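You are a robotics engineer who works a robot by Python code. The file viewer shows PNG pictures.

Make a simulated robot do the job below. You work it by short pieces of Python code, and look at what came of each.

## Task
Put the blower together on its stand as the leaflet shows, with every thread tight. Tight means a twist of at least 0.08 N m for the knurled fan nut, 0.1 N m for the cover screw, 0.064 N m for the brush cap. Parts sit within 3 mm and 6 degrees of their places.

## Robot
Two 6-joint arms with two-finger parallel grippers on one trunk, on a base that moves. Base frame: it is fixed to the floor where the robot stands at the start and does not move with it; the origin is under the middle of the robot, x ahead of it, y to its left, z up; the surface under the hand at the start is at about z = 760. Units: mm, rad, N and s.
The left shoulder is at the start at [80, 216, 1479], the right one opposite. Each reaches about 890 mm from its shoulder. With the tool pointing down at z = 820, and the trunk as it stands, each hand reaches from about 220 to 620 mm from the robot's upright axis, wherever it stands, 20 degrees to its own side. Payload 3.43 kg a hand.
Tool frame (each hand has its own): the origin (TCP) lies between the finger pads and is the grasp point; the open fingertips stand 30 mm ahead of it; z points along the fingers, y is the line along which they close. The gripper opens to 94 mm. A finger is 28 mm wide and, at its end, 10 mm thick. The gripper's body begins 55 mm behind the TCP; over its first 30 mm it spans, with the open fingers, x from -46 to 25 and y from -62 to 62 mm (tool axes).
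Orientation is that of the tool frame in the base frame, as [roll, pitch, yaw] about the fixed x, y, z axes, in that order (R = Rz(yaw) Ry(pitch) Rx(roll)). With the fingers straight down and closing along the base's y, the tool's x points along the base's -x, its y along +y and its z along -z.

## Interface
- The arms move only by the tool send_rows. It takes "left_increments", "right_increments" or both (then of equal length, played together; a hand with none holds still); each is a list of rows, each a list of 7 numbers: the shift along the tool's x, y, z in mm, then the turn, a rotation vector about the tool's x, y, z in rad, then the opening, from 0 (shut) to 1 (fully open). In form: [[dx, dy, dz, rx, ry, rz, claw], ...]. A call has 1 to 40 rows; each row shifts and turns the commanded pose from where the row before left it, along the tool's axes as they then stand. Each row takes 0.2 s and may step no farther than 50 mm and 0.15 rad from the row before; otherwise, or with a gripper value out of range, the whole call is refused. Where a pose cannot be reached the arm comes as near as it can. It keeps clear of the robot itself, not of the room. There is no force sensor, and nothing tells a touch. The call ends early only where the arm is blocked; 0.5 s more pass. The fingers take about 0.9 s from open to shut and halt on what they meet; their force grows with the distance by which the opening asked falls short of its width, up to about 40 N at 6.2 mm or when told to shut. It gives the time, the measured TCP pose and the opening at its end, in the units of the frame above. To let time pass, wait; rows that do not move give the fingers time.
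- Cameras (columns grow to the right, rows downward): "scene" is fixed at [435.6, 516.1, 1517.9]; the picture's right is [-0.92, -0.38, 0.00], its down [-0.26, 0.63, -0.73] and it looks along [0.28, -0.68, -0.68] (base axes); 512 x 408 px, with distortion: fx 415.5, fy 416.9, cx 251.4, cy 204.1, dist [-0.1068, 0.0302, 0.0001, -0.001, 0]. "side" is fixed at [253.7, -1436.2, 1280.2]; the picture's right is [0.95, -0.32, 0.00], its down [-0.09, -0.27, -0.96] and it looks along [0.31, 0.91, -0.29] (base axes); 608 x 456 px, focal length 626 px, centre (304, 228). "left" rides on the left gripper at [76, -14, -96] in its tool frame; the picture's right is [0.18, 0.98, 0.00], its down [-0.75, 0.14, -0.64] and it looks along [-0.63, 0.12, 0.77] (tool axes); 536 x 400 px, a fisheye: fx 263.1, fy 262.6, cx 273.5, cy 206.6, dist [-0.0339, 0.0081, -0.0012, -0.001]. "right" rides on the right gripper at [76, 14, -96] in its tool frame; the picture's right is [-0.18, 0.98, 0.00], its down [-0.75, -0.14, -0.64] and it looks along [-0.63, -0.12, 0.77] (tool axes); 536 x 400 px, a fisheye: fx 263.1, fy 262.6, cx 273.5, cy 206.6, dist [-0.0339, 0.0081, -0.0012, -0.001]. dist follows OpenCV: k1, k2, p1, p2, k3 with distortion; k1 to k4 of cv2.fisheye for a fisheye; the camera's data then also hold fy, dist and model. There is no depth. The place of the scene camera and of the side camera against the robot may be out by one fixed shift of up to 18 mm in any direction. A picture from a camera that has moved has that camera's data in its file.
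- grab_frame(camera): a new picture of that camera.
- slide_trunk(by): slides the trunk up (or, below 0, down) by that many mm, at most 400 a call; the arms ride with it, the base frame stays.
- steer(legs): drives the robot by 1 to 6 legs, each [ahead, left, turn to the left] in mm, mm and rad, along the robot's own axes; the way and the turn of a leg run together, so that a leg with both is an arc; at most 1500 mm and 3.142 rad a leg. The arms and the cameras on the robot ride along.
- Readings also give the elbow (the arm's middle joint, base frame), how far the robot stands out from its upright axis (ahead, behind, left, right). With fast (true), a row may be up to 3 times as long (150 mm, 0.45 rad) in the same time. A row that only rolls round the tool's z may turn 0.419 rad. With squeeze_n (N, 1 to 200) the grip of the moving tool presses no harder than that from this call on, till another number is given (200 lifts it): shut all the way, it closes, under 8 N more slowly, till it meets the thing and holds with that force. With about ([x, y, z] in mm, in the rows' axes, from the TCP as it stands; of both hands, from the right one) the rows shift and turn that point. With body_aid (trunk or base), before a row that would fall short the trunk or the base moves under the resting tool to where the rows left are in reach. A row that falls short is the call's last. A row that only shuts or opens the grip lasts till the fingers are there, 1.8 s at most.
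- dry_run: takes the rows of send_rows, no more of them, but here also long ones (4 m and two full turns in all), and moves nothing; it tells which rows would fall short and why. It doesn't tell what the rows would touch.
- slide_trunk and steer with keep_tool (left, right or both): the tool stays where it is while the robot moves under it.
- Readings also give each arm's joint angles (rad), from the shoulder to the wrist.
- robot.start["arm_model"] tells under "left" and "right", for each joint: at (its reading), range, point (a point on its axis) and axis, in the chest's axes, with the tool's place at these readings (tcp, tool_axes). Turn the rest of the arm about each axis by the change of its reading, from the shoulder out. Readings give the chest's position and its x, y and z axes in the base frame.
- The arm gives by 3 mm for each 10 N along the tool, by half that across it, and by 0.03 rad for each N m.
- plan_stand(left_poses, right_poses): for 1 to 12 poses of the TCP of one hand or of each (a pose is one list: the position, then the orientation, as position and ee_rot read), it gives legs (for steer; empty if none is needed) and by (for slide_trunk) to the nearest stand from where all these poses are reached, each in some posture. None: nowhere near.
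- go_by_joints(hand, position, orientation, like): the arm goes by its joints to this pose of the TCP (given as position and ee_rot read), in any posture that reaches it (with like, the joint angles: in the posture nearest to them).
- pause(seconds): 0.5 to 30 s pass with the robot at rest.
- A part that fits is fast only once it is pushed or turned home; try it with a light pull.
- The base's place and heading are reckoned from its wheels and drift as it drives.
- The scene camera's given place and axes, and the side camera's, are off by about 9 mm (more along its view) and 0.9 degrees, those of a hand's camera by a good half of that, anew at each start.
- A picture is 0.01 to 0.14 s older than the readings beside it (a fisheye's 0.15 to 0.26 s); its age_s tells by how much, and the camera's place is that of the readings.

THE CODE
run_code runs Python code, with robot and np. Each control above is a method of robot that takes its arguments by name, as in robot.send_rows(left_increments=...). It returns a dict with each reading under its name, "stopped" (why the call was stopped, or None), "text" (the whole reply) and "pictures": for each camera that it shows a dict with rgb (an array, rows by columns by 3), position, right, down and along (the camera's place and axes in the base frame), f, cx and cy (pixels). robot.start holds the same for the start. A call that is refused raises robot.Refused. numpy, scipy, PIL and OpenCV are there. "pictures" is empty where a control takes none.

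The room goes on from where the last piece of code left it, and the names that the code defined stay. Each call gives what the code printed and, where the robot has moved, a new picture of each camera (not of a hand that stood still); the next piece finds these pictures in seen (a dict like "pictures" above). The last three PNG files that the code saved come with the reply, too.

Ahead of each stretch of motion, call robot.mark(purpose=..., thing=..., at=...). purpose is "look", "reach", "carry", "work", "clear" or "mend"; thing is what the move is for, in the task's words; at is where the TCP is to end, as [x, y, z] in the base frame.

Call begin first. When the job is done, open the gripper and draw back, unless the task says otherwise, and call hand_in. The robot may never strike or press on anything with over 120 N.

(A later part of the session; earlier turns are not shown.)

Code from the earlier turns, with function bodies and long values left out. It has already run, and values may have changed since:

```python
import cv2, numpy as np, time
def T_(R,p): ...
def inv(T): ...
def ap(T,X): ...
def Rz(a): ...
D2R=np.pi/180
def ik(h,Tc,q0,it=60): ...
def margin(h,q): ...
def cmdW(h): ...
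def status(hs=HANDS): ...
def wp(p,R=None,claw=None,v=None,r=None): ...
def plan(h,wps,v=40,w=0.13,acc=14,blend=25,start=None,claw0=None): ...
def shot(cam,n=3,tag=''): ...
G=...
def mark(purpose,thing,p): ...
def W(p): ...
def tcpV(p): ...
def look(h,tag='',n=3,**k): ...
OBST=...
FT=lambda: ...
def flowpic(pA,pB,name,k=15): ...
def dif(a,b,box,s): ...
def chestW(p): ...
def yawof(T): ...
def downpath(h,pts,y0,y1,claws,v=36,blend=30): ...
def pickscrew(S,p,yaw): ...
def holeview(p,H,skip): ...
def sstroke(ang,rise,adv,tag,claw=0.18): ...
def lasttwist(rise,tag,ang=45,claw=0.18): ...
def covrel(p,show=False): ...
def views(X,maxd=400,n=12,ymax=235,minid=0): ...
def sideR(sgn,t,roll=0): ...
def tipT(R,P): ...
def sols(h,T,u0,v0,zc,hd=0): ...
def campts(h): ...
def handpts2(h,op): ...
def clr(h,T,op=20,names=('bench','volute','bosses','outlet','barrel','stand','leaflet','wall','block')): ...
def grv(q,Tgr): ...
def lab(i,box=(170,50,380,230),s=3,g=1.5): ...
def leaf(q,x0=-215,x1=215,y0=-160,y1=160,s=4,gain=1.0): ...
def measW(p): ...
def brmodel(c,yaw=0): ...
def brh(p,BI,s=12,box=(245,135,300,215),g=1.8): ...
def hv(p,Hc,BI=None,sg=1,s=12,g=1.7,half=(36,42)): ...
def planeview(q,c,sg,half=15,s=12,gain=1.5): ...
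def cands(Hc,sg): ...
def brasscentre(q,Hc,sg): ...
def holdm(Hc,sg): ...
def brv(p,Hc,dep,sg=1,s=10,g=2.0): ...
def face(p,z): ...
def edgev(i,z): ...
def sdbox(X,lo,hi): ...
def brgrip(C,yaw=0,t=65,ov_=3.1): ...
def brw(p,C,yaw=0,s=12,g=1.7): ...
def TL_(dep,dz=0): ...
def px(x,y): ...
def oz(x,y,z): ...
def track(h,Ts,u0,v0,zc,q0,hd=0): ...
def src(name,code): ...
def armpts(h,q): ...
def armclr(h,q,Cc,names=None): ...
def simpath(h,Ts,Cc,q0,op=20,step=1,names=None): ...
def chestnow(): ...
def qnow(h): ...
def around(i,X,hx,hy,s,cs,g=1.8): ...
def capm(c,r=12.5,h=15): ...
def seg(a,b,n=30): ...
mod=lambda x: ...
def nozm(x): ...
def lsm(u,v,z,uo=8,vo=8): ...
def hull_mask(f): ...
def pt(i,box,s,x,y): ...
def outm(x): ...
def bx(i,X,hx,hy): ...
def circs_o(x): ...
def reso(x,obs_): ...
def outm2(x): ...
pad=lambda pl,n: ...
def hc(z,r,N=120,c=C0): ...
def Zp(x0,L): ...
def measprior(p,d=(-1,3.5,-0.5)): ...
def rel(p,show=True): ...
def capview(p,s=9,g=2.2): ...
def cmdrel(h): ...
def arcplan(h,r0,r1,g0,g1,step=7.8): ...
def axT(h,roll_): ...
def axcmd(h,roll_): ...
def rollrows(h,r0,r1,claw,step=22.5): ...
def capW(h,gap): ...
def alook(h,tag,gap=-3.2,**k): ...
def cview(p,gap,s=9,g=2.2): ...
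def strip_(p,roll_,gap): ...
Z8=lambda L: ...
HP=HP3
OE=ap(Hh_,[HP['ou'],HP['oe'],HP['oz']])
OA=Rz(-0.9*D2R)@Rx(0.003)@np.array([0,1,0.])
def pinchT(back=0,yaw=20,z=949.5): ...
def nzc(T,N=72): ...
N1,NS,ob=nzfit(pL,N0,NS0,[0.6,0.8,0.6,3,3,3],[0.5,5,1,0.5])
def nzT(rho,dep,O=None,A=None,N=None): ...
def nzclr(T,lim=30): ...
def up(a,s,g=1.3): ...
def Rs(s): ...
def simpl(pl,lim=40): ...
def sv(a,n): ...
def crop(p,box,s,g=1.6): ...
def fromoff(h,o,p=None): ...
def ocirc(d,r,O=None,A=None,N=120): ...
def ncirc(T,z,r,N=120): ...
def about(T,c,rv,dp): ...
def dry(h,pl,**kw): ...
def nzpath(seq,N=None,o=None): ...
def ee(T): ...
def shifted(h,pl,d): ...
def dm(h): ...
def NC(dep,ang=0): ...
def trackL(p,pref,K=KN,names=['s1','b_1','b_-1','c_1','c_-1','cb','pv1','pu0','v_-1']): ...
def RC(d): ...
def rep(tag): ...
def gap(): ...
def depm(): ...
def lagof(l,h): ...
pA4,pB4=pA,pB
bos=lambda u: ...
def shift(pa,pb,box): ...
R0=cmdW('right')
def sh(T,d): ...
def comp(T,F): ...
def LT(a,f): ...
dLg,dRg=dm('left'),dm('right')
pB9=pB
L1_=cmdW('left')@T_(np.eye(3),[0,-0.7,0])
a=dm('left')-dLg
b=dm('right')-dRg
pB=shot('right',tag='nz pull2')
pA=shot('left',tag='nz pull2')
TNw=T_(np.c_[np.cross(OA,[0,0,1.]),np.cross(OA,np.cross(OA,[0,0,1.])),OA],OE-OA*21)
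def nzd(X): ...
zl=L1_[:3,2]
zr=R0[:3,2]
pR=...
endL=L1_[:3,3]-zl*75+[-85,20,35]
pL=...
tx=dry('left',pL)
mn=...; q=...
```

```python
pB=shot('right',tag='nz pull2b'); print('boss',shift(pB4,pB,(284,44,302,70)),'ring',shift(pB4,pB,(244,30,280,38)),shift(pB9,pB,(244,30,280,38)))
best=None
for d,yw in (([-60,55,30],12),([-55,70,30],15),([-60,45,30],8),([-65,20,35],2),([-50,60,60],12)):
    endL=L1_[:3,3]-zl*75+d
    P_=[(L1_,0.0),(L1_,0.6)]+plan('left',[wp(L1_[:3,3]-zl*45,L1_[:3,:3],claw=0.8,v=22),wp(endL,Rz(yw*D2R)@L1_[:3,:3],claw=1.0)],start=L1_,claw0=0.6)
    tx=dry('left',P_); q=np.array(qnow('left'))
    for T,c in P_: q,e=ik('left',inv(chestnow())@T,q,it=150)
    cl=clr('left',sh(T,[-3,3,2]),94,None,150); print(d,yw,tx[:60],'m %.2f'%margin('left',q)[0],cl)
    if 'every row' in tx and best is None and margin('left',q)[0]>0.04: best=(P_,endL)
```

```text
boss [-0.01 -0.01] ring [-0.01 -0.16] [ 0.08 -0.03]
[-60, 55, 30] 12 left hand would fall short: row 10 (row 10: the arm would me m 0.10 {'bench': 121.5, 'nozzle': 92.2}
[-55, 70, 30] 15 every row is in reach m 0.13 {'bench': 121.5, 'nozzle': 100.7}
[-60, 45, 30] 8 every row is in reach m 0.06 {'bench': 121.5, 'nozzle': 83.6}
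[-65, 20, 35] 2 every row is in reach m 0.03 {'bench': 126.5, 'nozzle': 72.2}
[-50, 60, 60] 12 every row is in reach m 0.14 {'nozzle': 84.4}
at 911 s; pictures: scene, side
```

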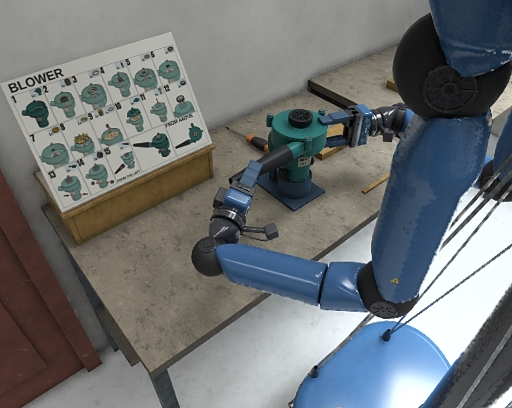

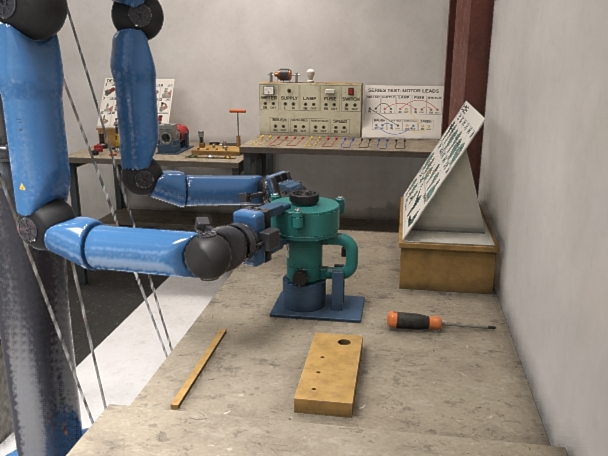

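```python
pL,endL=best
mark('work','nozzle',comp(L1_,OA*20)[:3,3])
both({'left':[(comp(L1_,OA*f),0.0) for f in (5,20)],'right':[(comp(R0,-OA*f),0.0) for f in (5,20)]},still=1)
mark('clear','nozzle',endL)
both({'left':[pL[0]]+pL,'right':[pR[0]]+pR},still=2); status(); print([k for k in G['r'] if 'reach' in k])
pA=shot('left',tag='final'); pB=look('right',tag='final')
up(pA['f32'],2.5).save('a.png'); up(pB['f32'],2.5).save('b.png')
```

```text
left cmd [-144.39  334.63  960.78] meas-cmd [3.66 1.33 4.41] rot(mrad,W) [  3.7  -1.3 -12.3] grip 92.8 q [1.073, -0.208, 0.0, 1.761, 1.733, -1.878, -0.234]
right cmd [ -95.21 -175.55  973.2 ] meas-cmd [-2.17 -5.88 -7.73] rot(mrad,W) [ 6.4 -6.6  7.1] grip 91.9 q [0.637, -0.157, 0.0, 1.815, 1.602, -1.829, 0.087]
t 916.0 chest [-493.67   22.16 1336.51]
[]
pic 551 right n 117 rms 0.16 sd [0.43 0.42 0.32] tcp [-100.06 -179.25  966.98] vis-meas [-2.7  2.2  1.5 -0.8  0.9 -3. ] vis-cmd [-4.9 -3.7 -6.2  5.5 -5.7  4.1]
at 916 s; pictures: scene, right, left, side, a.png, b.png
```

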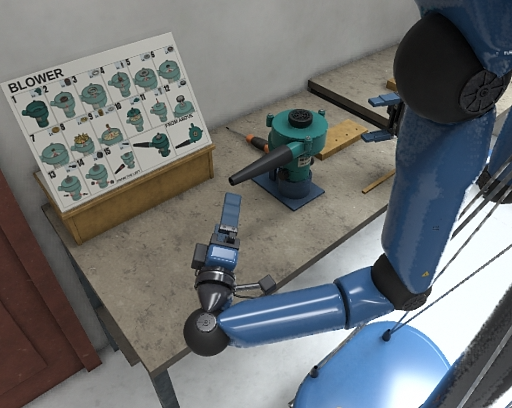

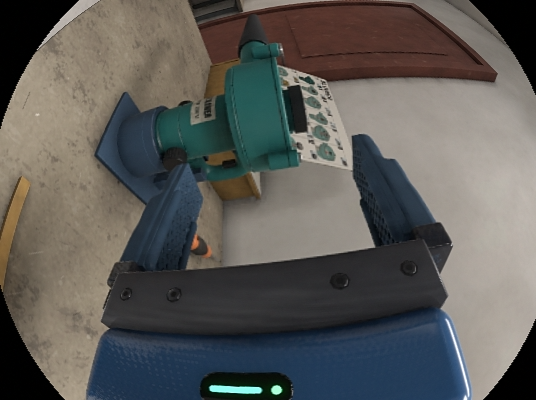

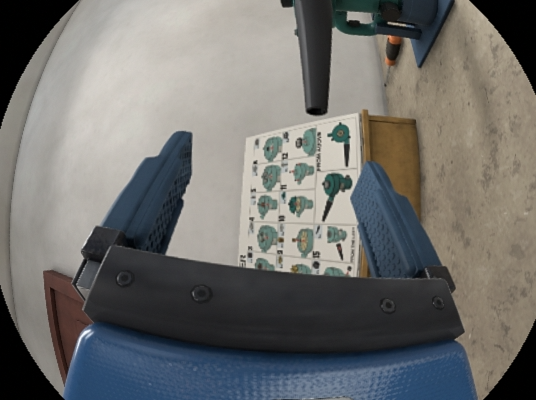

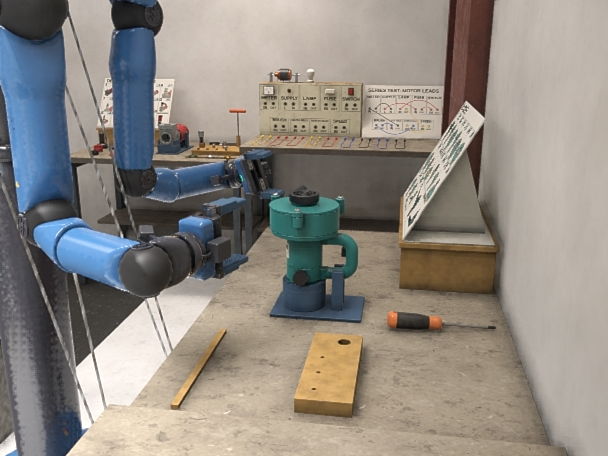

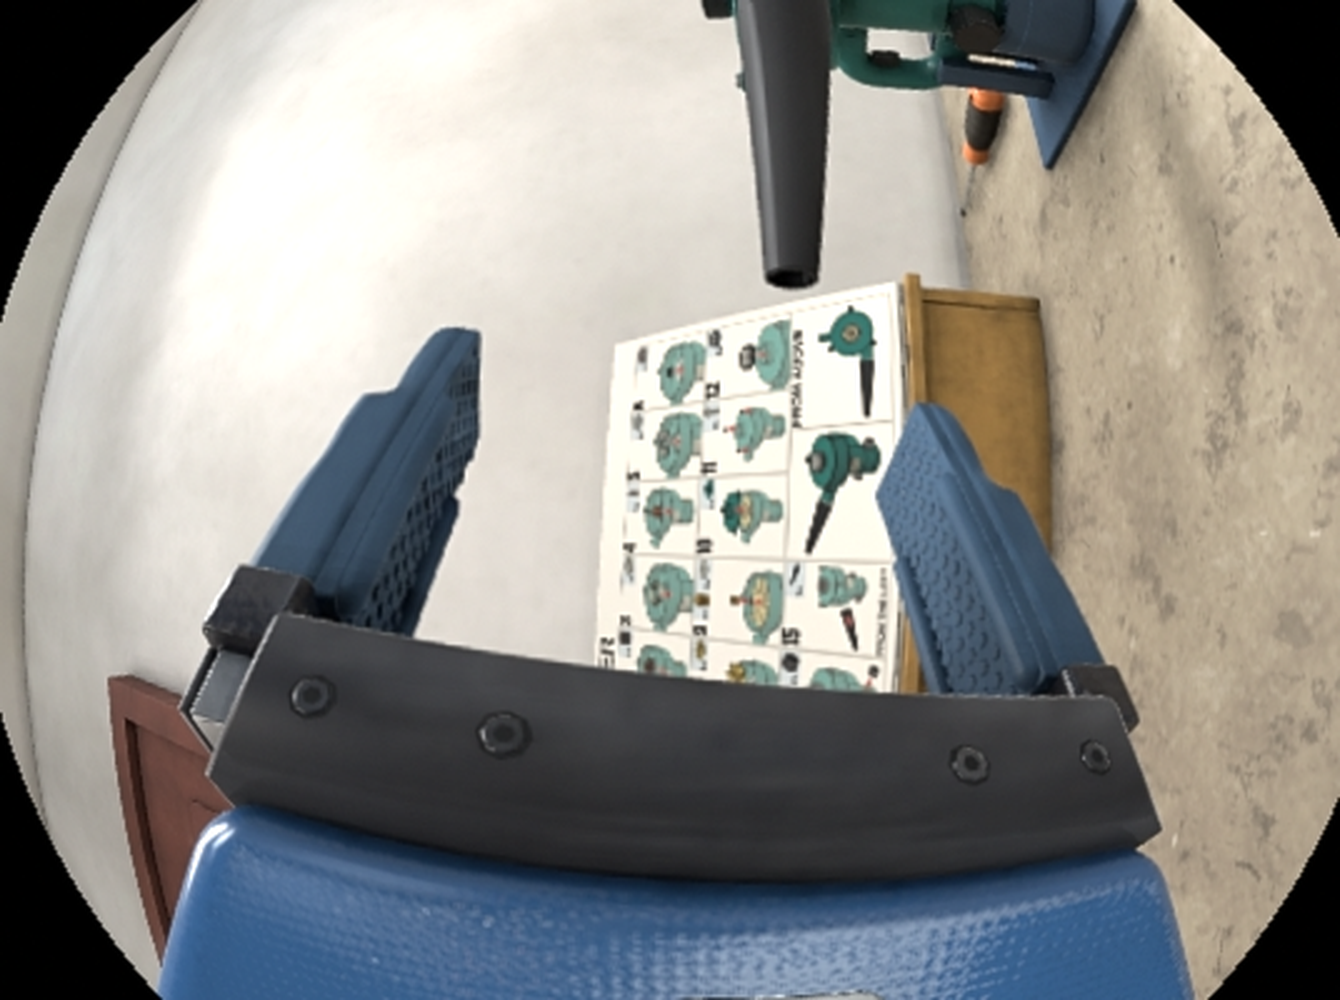

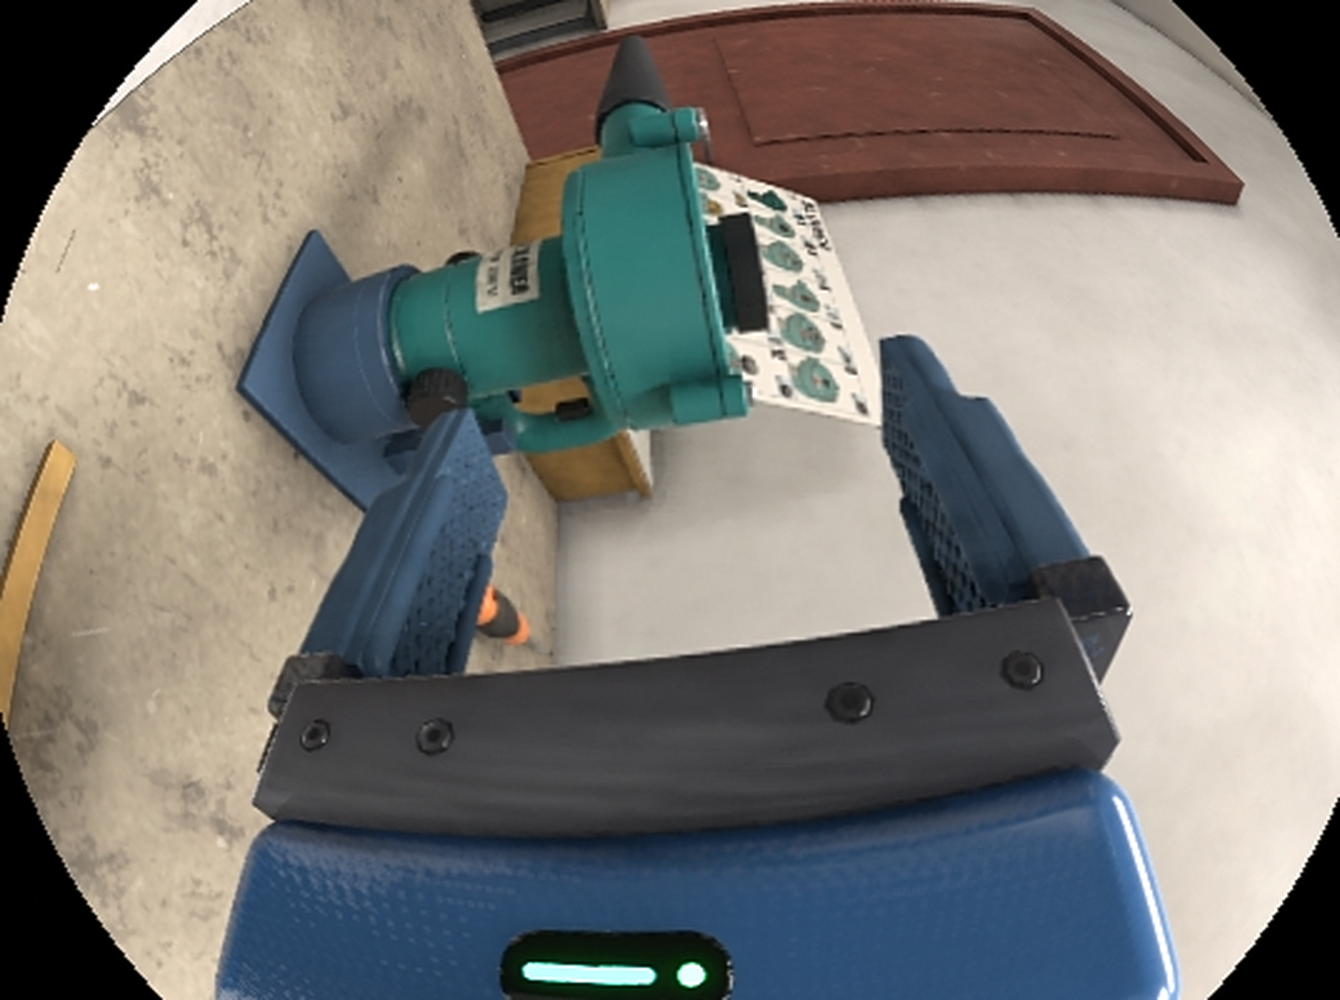

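```python
q=W(pB); cam=q['position']
cs=[feat(n,HP,cam) for n in ['s1','s2','s3','b_1','b_-1','v_1','v_-1','c_1','c_-1','cb','pv0','pu0']]+[nzfeat(n,TNw,NS,cam) for n in ('m','c1','c-1','t')]
sv(dots(q,(80,0,320,210),6,cs,[],1.7),'a.png')
ob=hdetect(pB,tcpV(pB),HP,2.0,handmask(pB,92),HF)
P2,Ts=hbundle({pB['id']:ob},{pB['id']:(tcpV(pB),np.array([.5,.5,.5,1.5,1.5,1.5]))},HP,free=('cx','cy','tx','ty'),show=False); print({k:(round(float(HP[k]),1),round(float(P2[k]),1)) for k in ('cx','cy','tx','ty')})
s1=robot.grab_frame(camera='scene')['pictures']['scene']['rgb']; s0=robot.start['pictures']['scene']['rgb']
d1=robot.grab_frame(camera='side')['pictures']['side']['rgb']; d0=robot.start['pictures']['side']['rgb']
up(np.hstack([s0,s1]).astype(float),1.9,1.25).save('b.png'); up(np.hstack([d0[130:450,160:540],d1[130:450,160:540]]).astype(float),2.5,1.15).save('c.png')
```

```text
{'cx': (0.5, -0.4), 'cy': (0.2, 0.0), 'tx': (6.5, 16.2), 'ty': (1.5, -7.0)}
at 916 s; pictures: a.png, b.png, c.png
```

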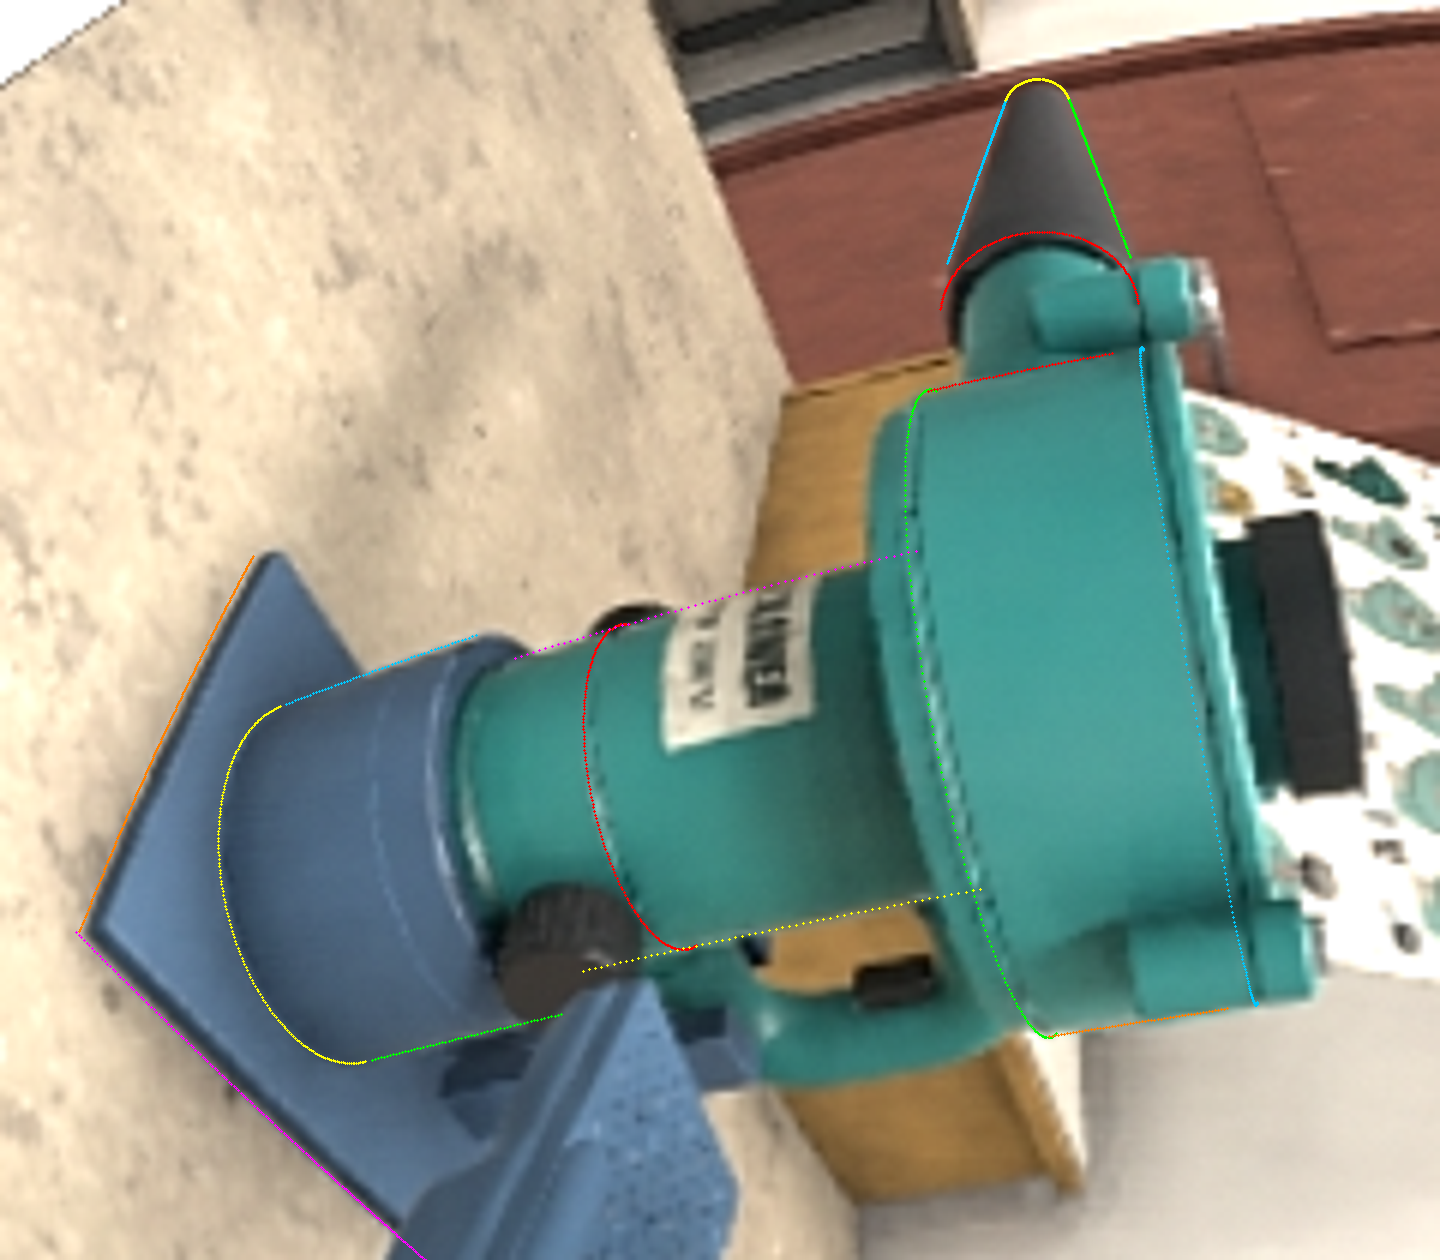

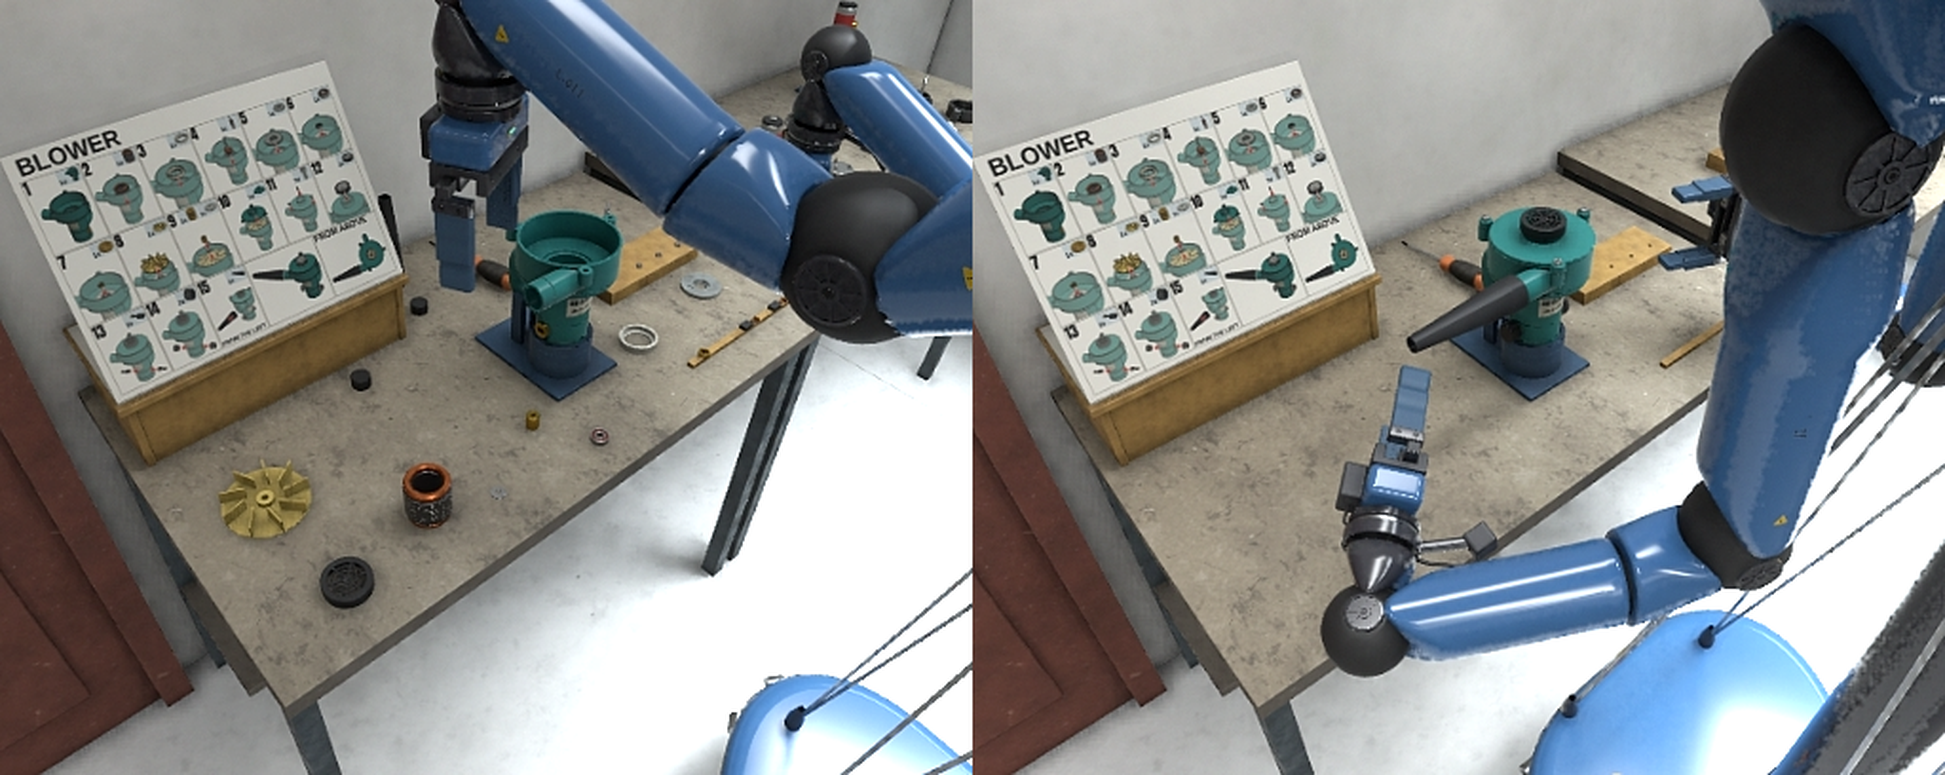

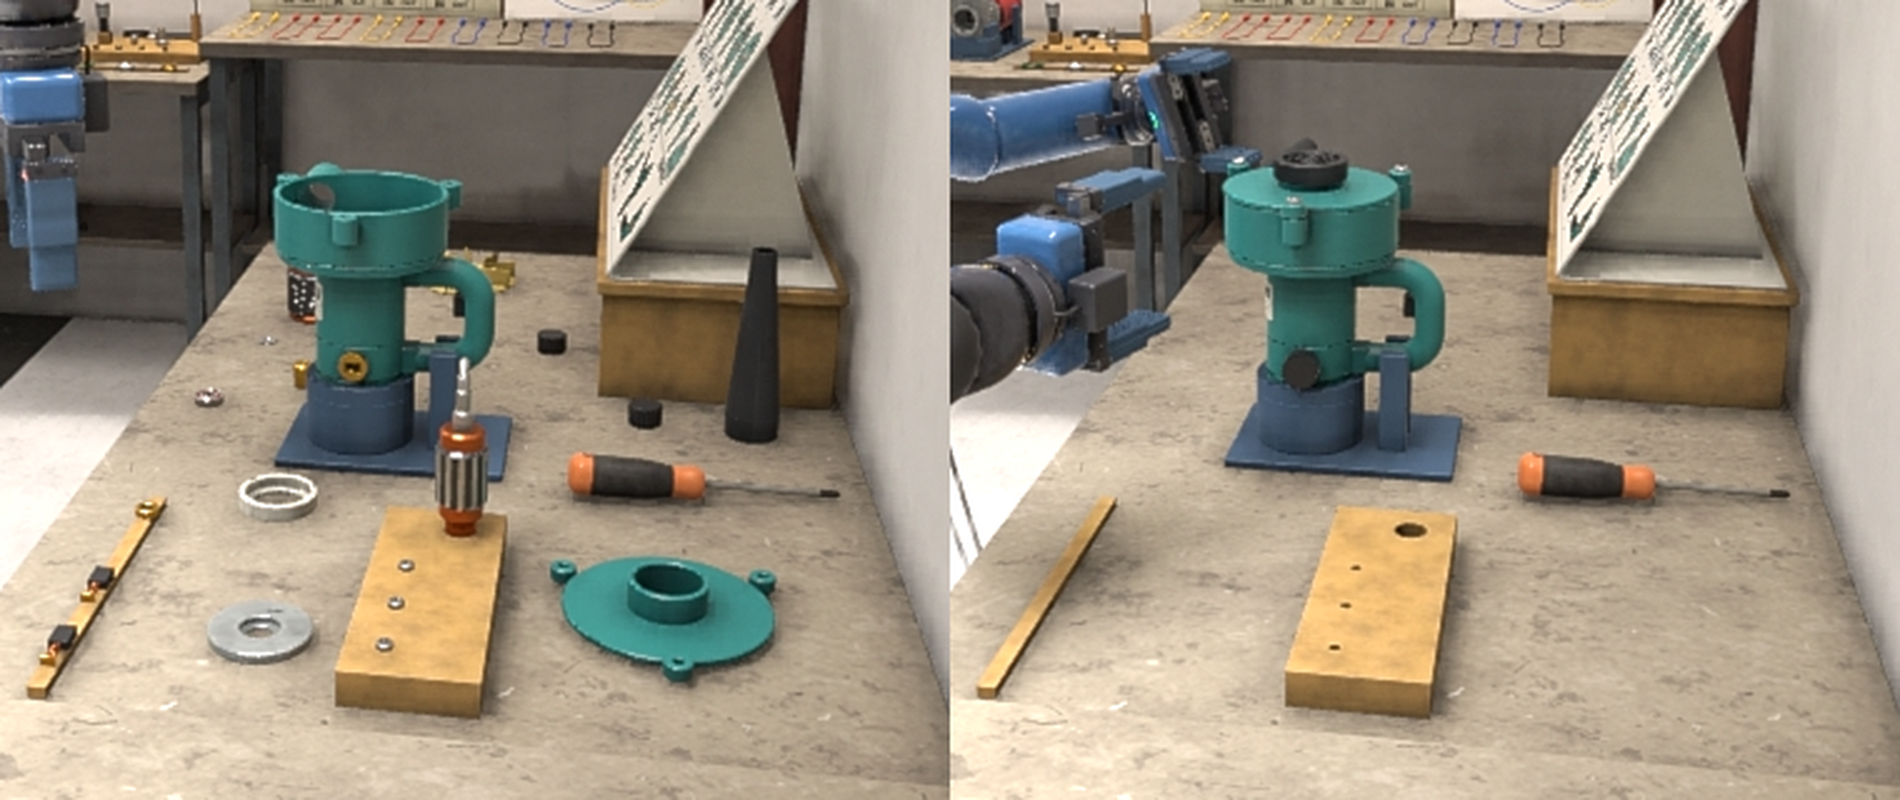

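```python
def avg(cam,n=4): return np.mean([robot.grab_frame(camera=cam)['pictures'][cam]['rgb'].astype(np.float32) for _ in range(n)],0)
D0={'f32':d0.astype(np.float32)}; D1={'f32':avg('side')}; S0_={'f32':s0.astype(np.float32)}; S1_={'f32':avg('scene')}
print('side: volute lower edge',shift(D0,D1,(300,232,336,244)),'handle',shift(D0,D1,(338,231,360,244)),'volute right',shift(D0,D1,(334,214,344,230)),'plate',shift(D0,D1,(268,306,300,319)),'block',shift(D0,D1,(292,396,356,418)))
print('scene: volute right/bottom',shift(S0_,S1_,(306,148,326,166)),'plate',shift(S0_,S1_,(284,196,322,212)))
up(np.hstack([D0['f32'][185:325,260:370],D1['f32'][185:325,260:370]]),8,1.4).save('a.png')
```

```text
side: volute lower edge [0.01 0.01] handle [ 0.13 -0.01] volute right [-0.   -0.08] plate [0.01 0.03] block [0.01 0.01]
scene: volute right/bottom [0.12 0.05] plate [-0.06  0.  ]
at 916 s; pictures: a.png
```

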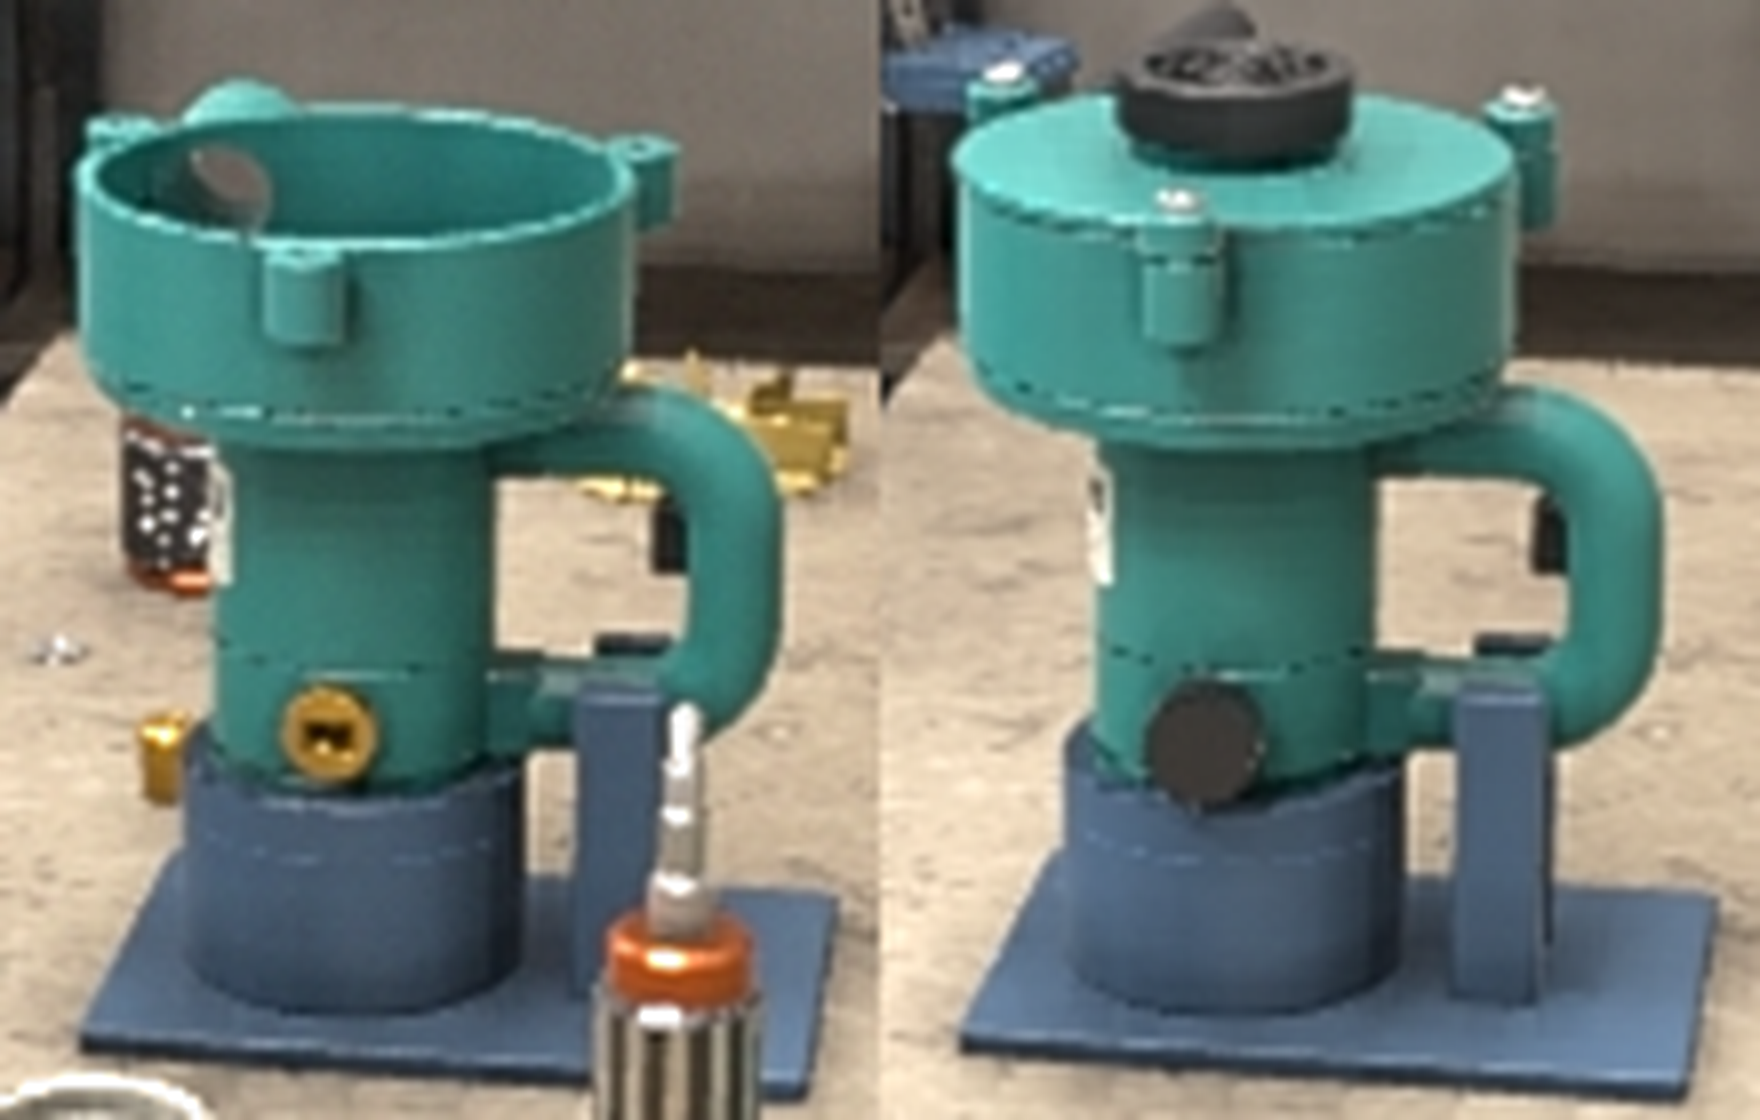

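Request:
hand_in()

```text
Handed in.
```

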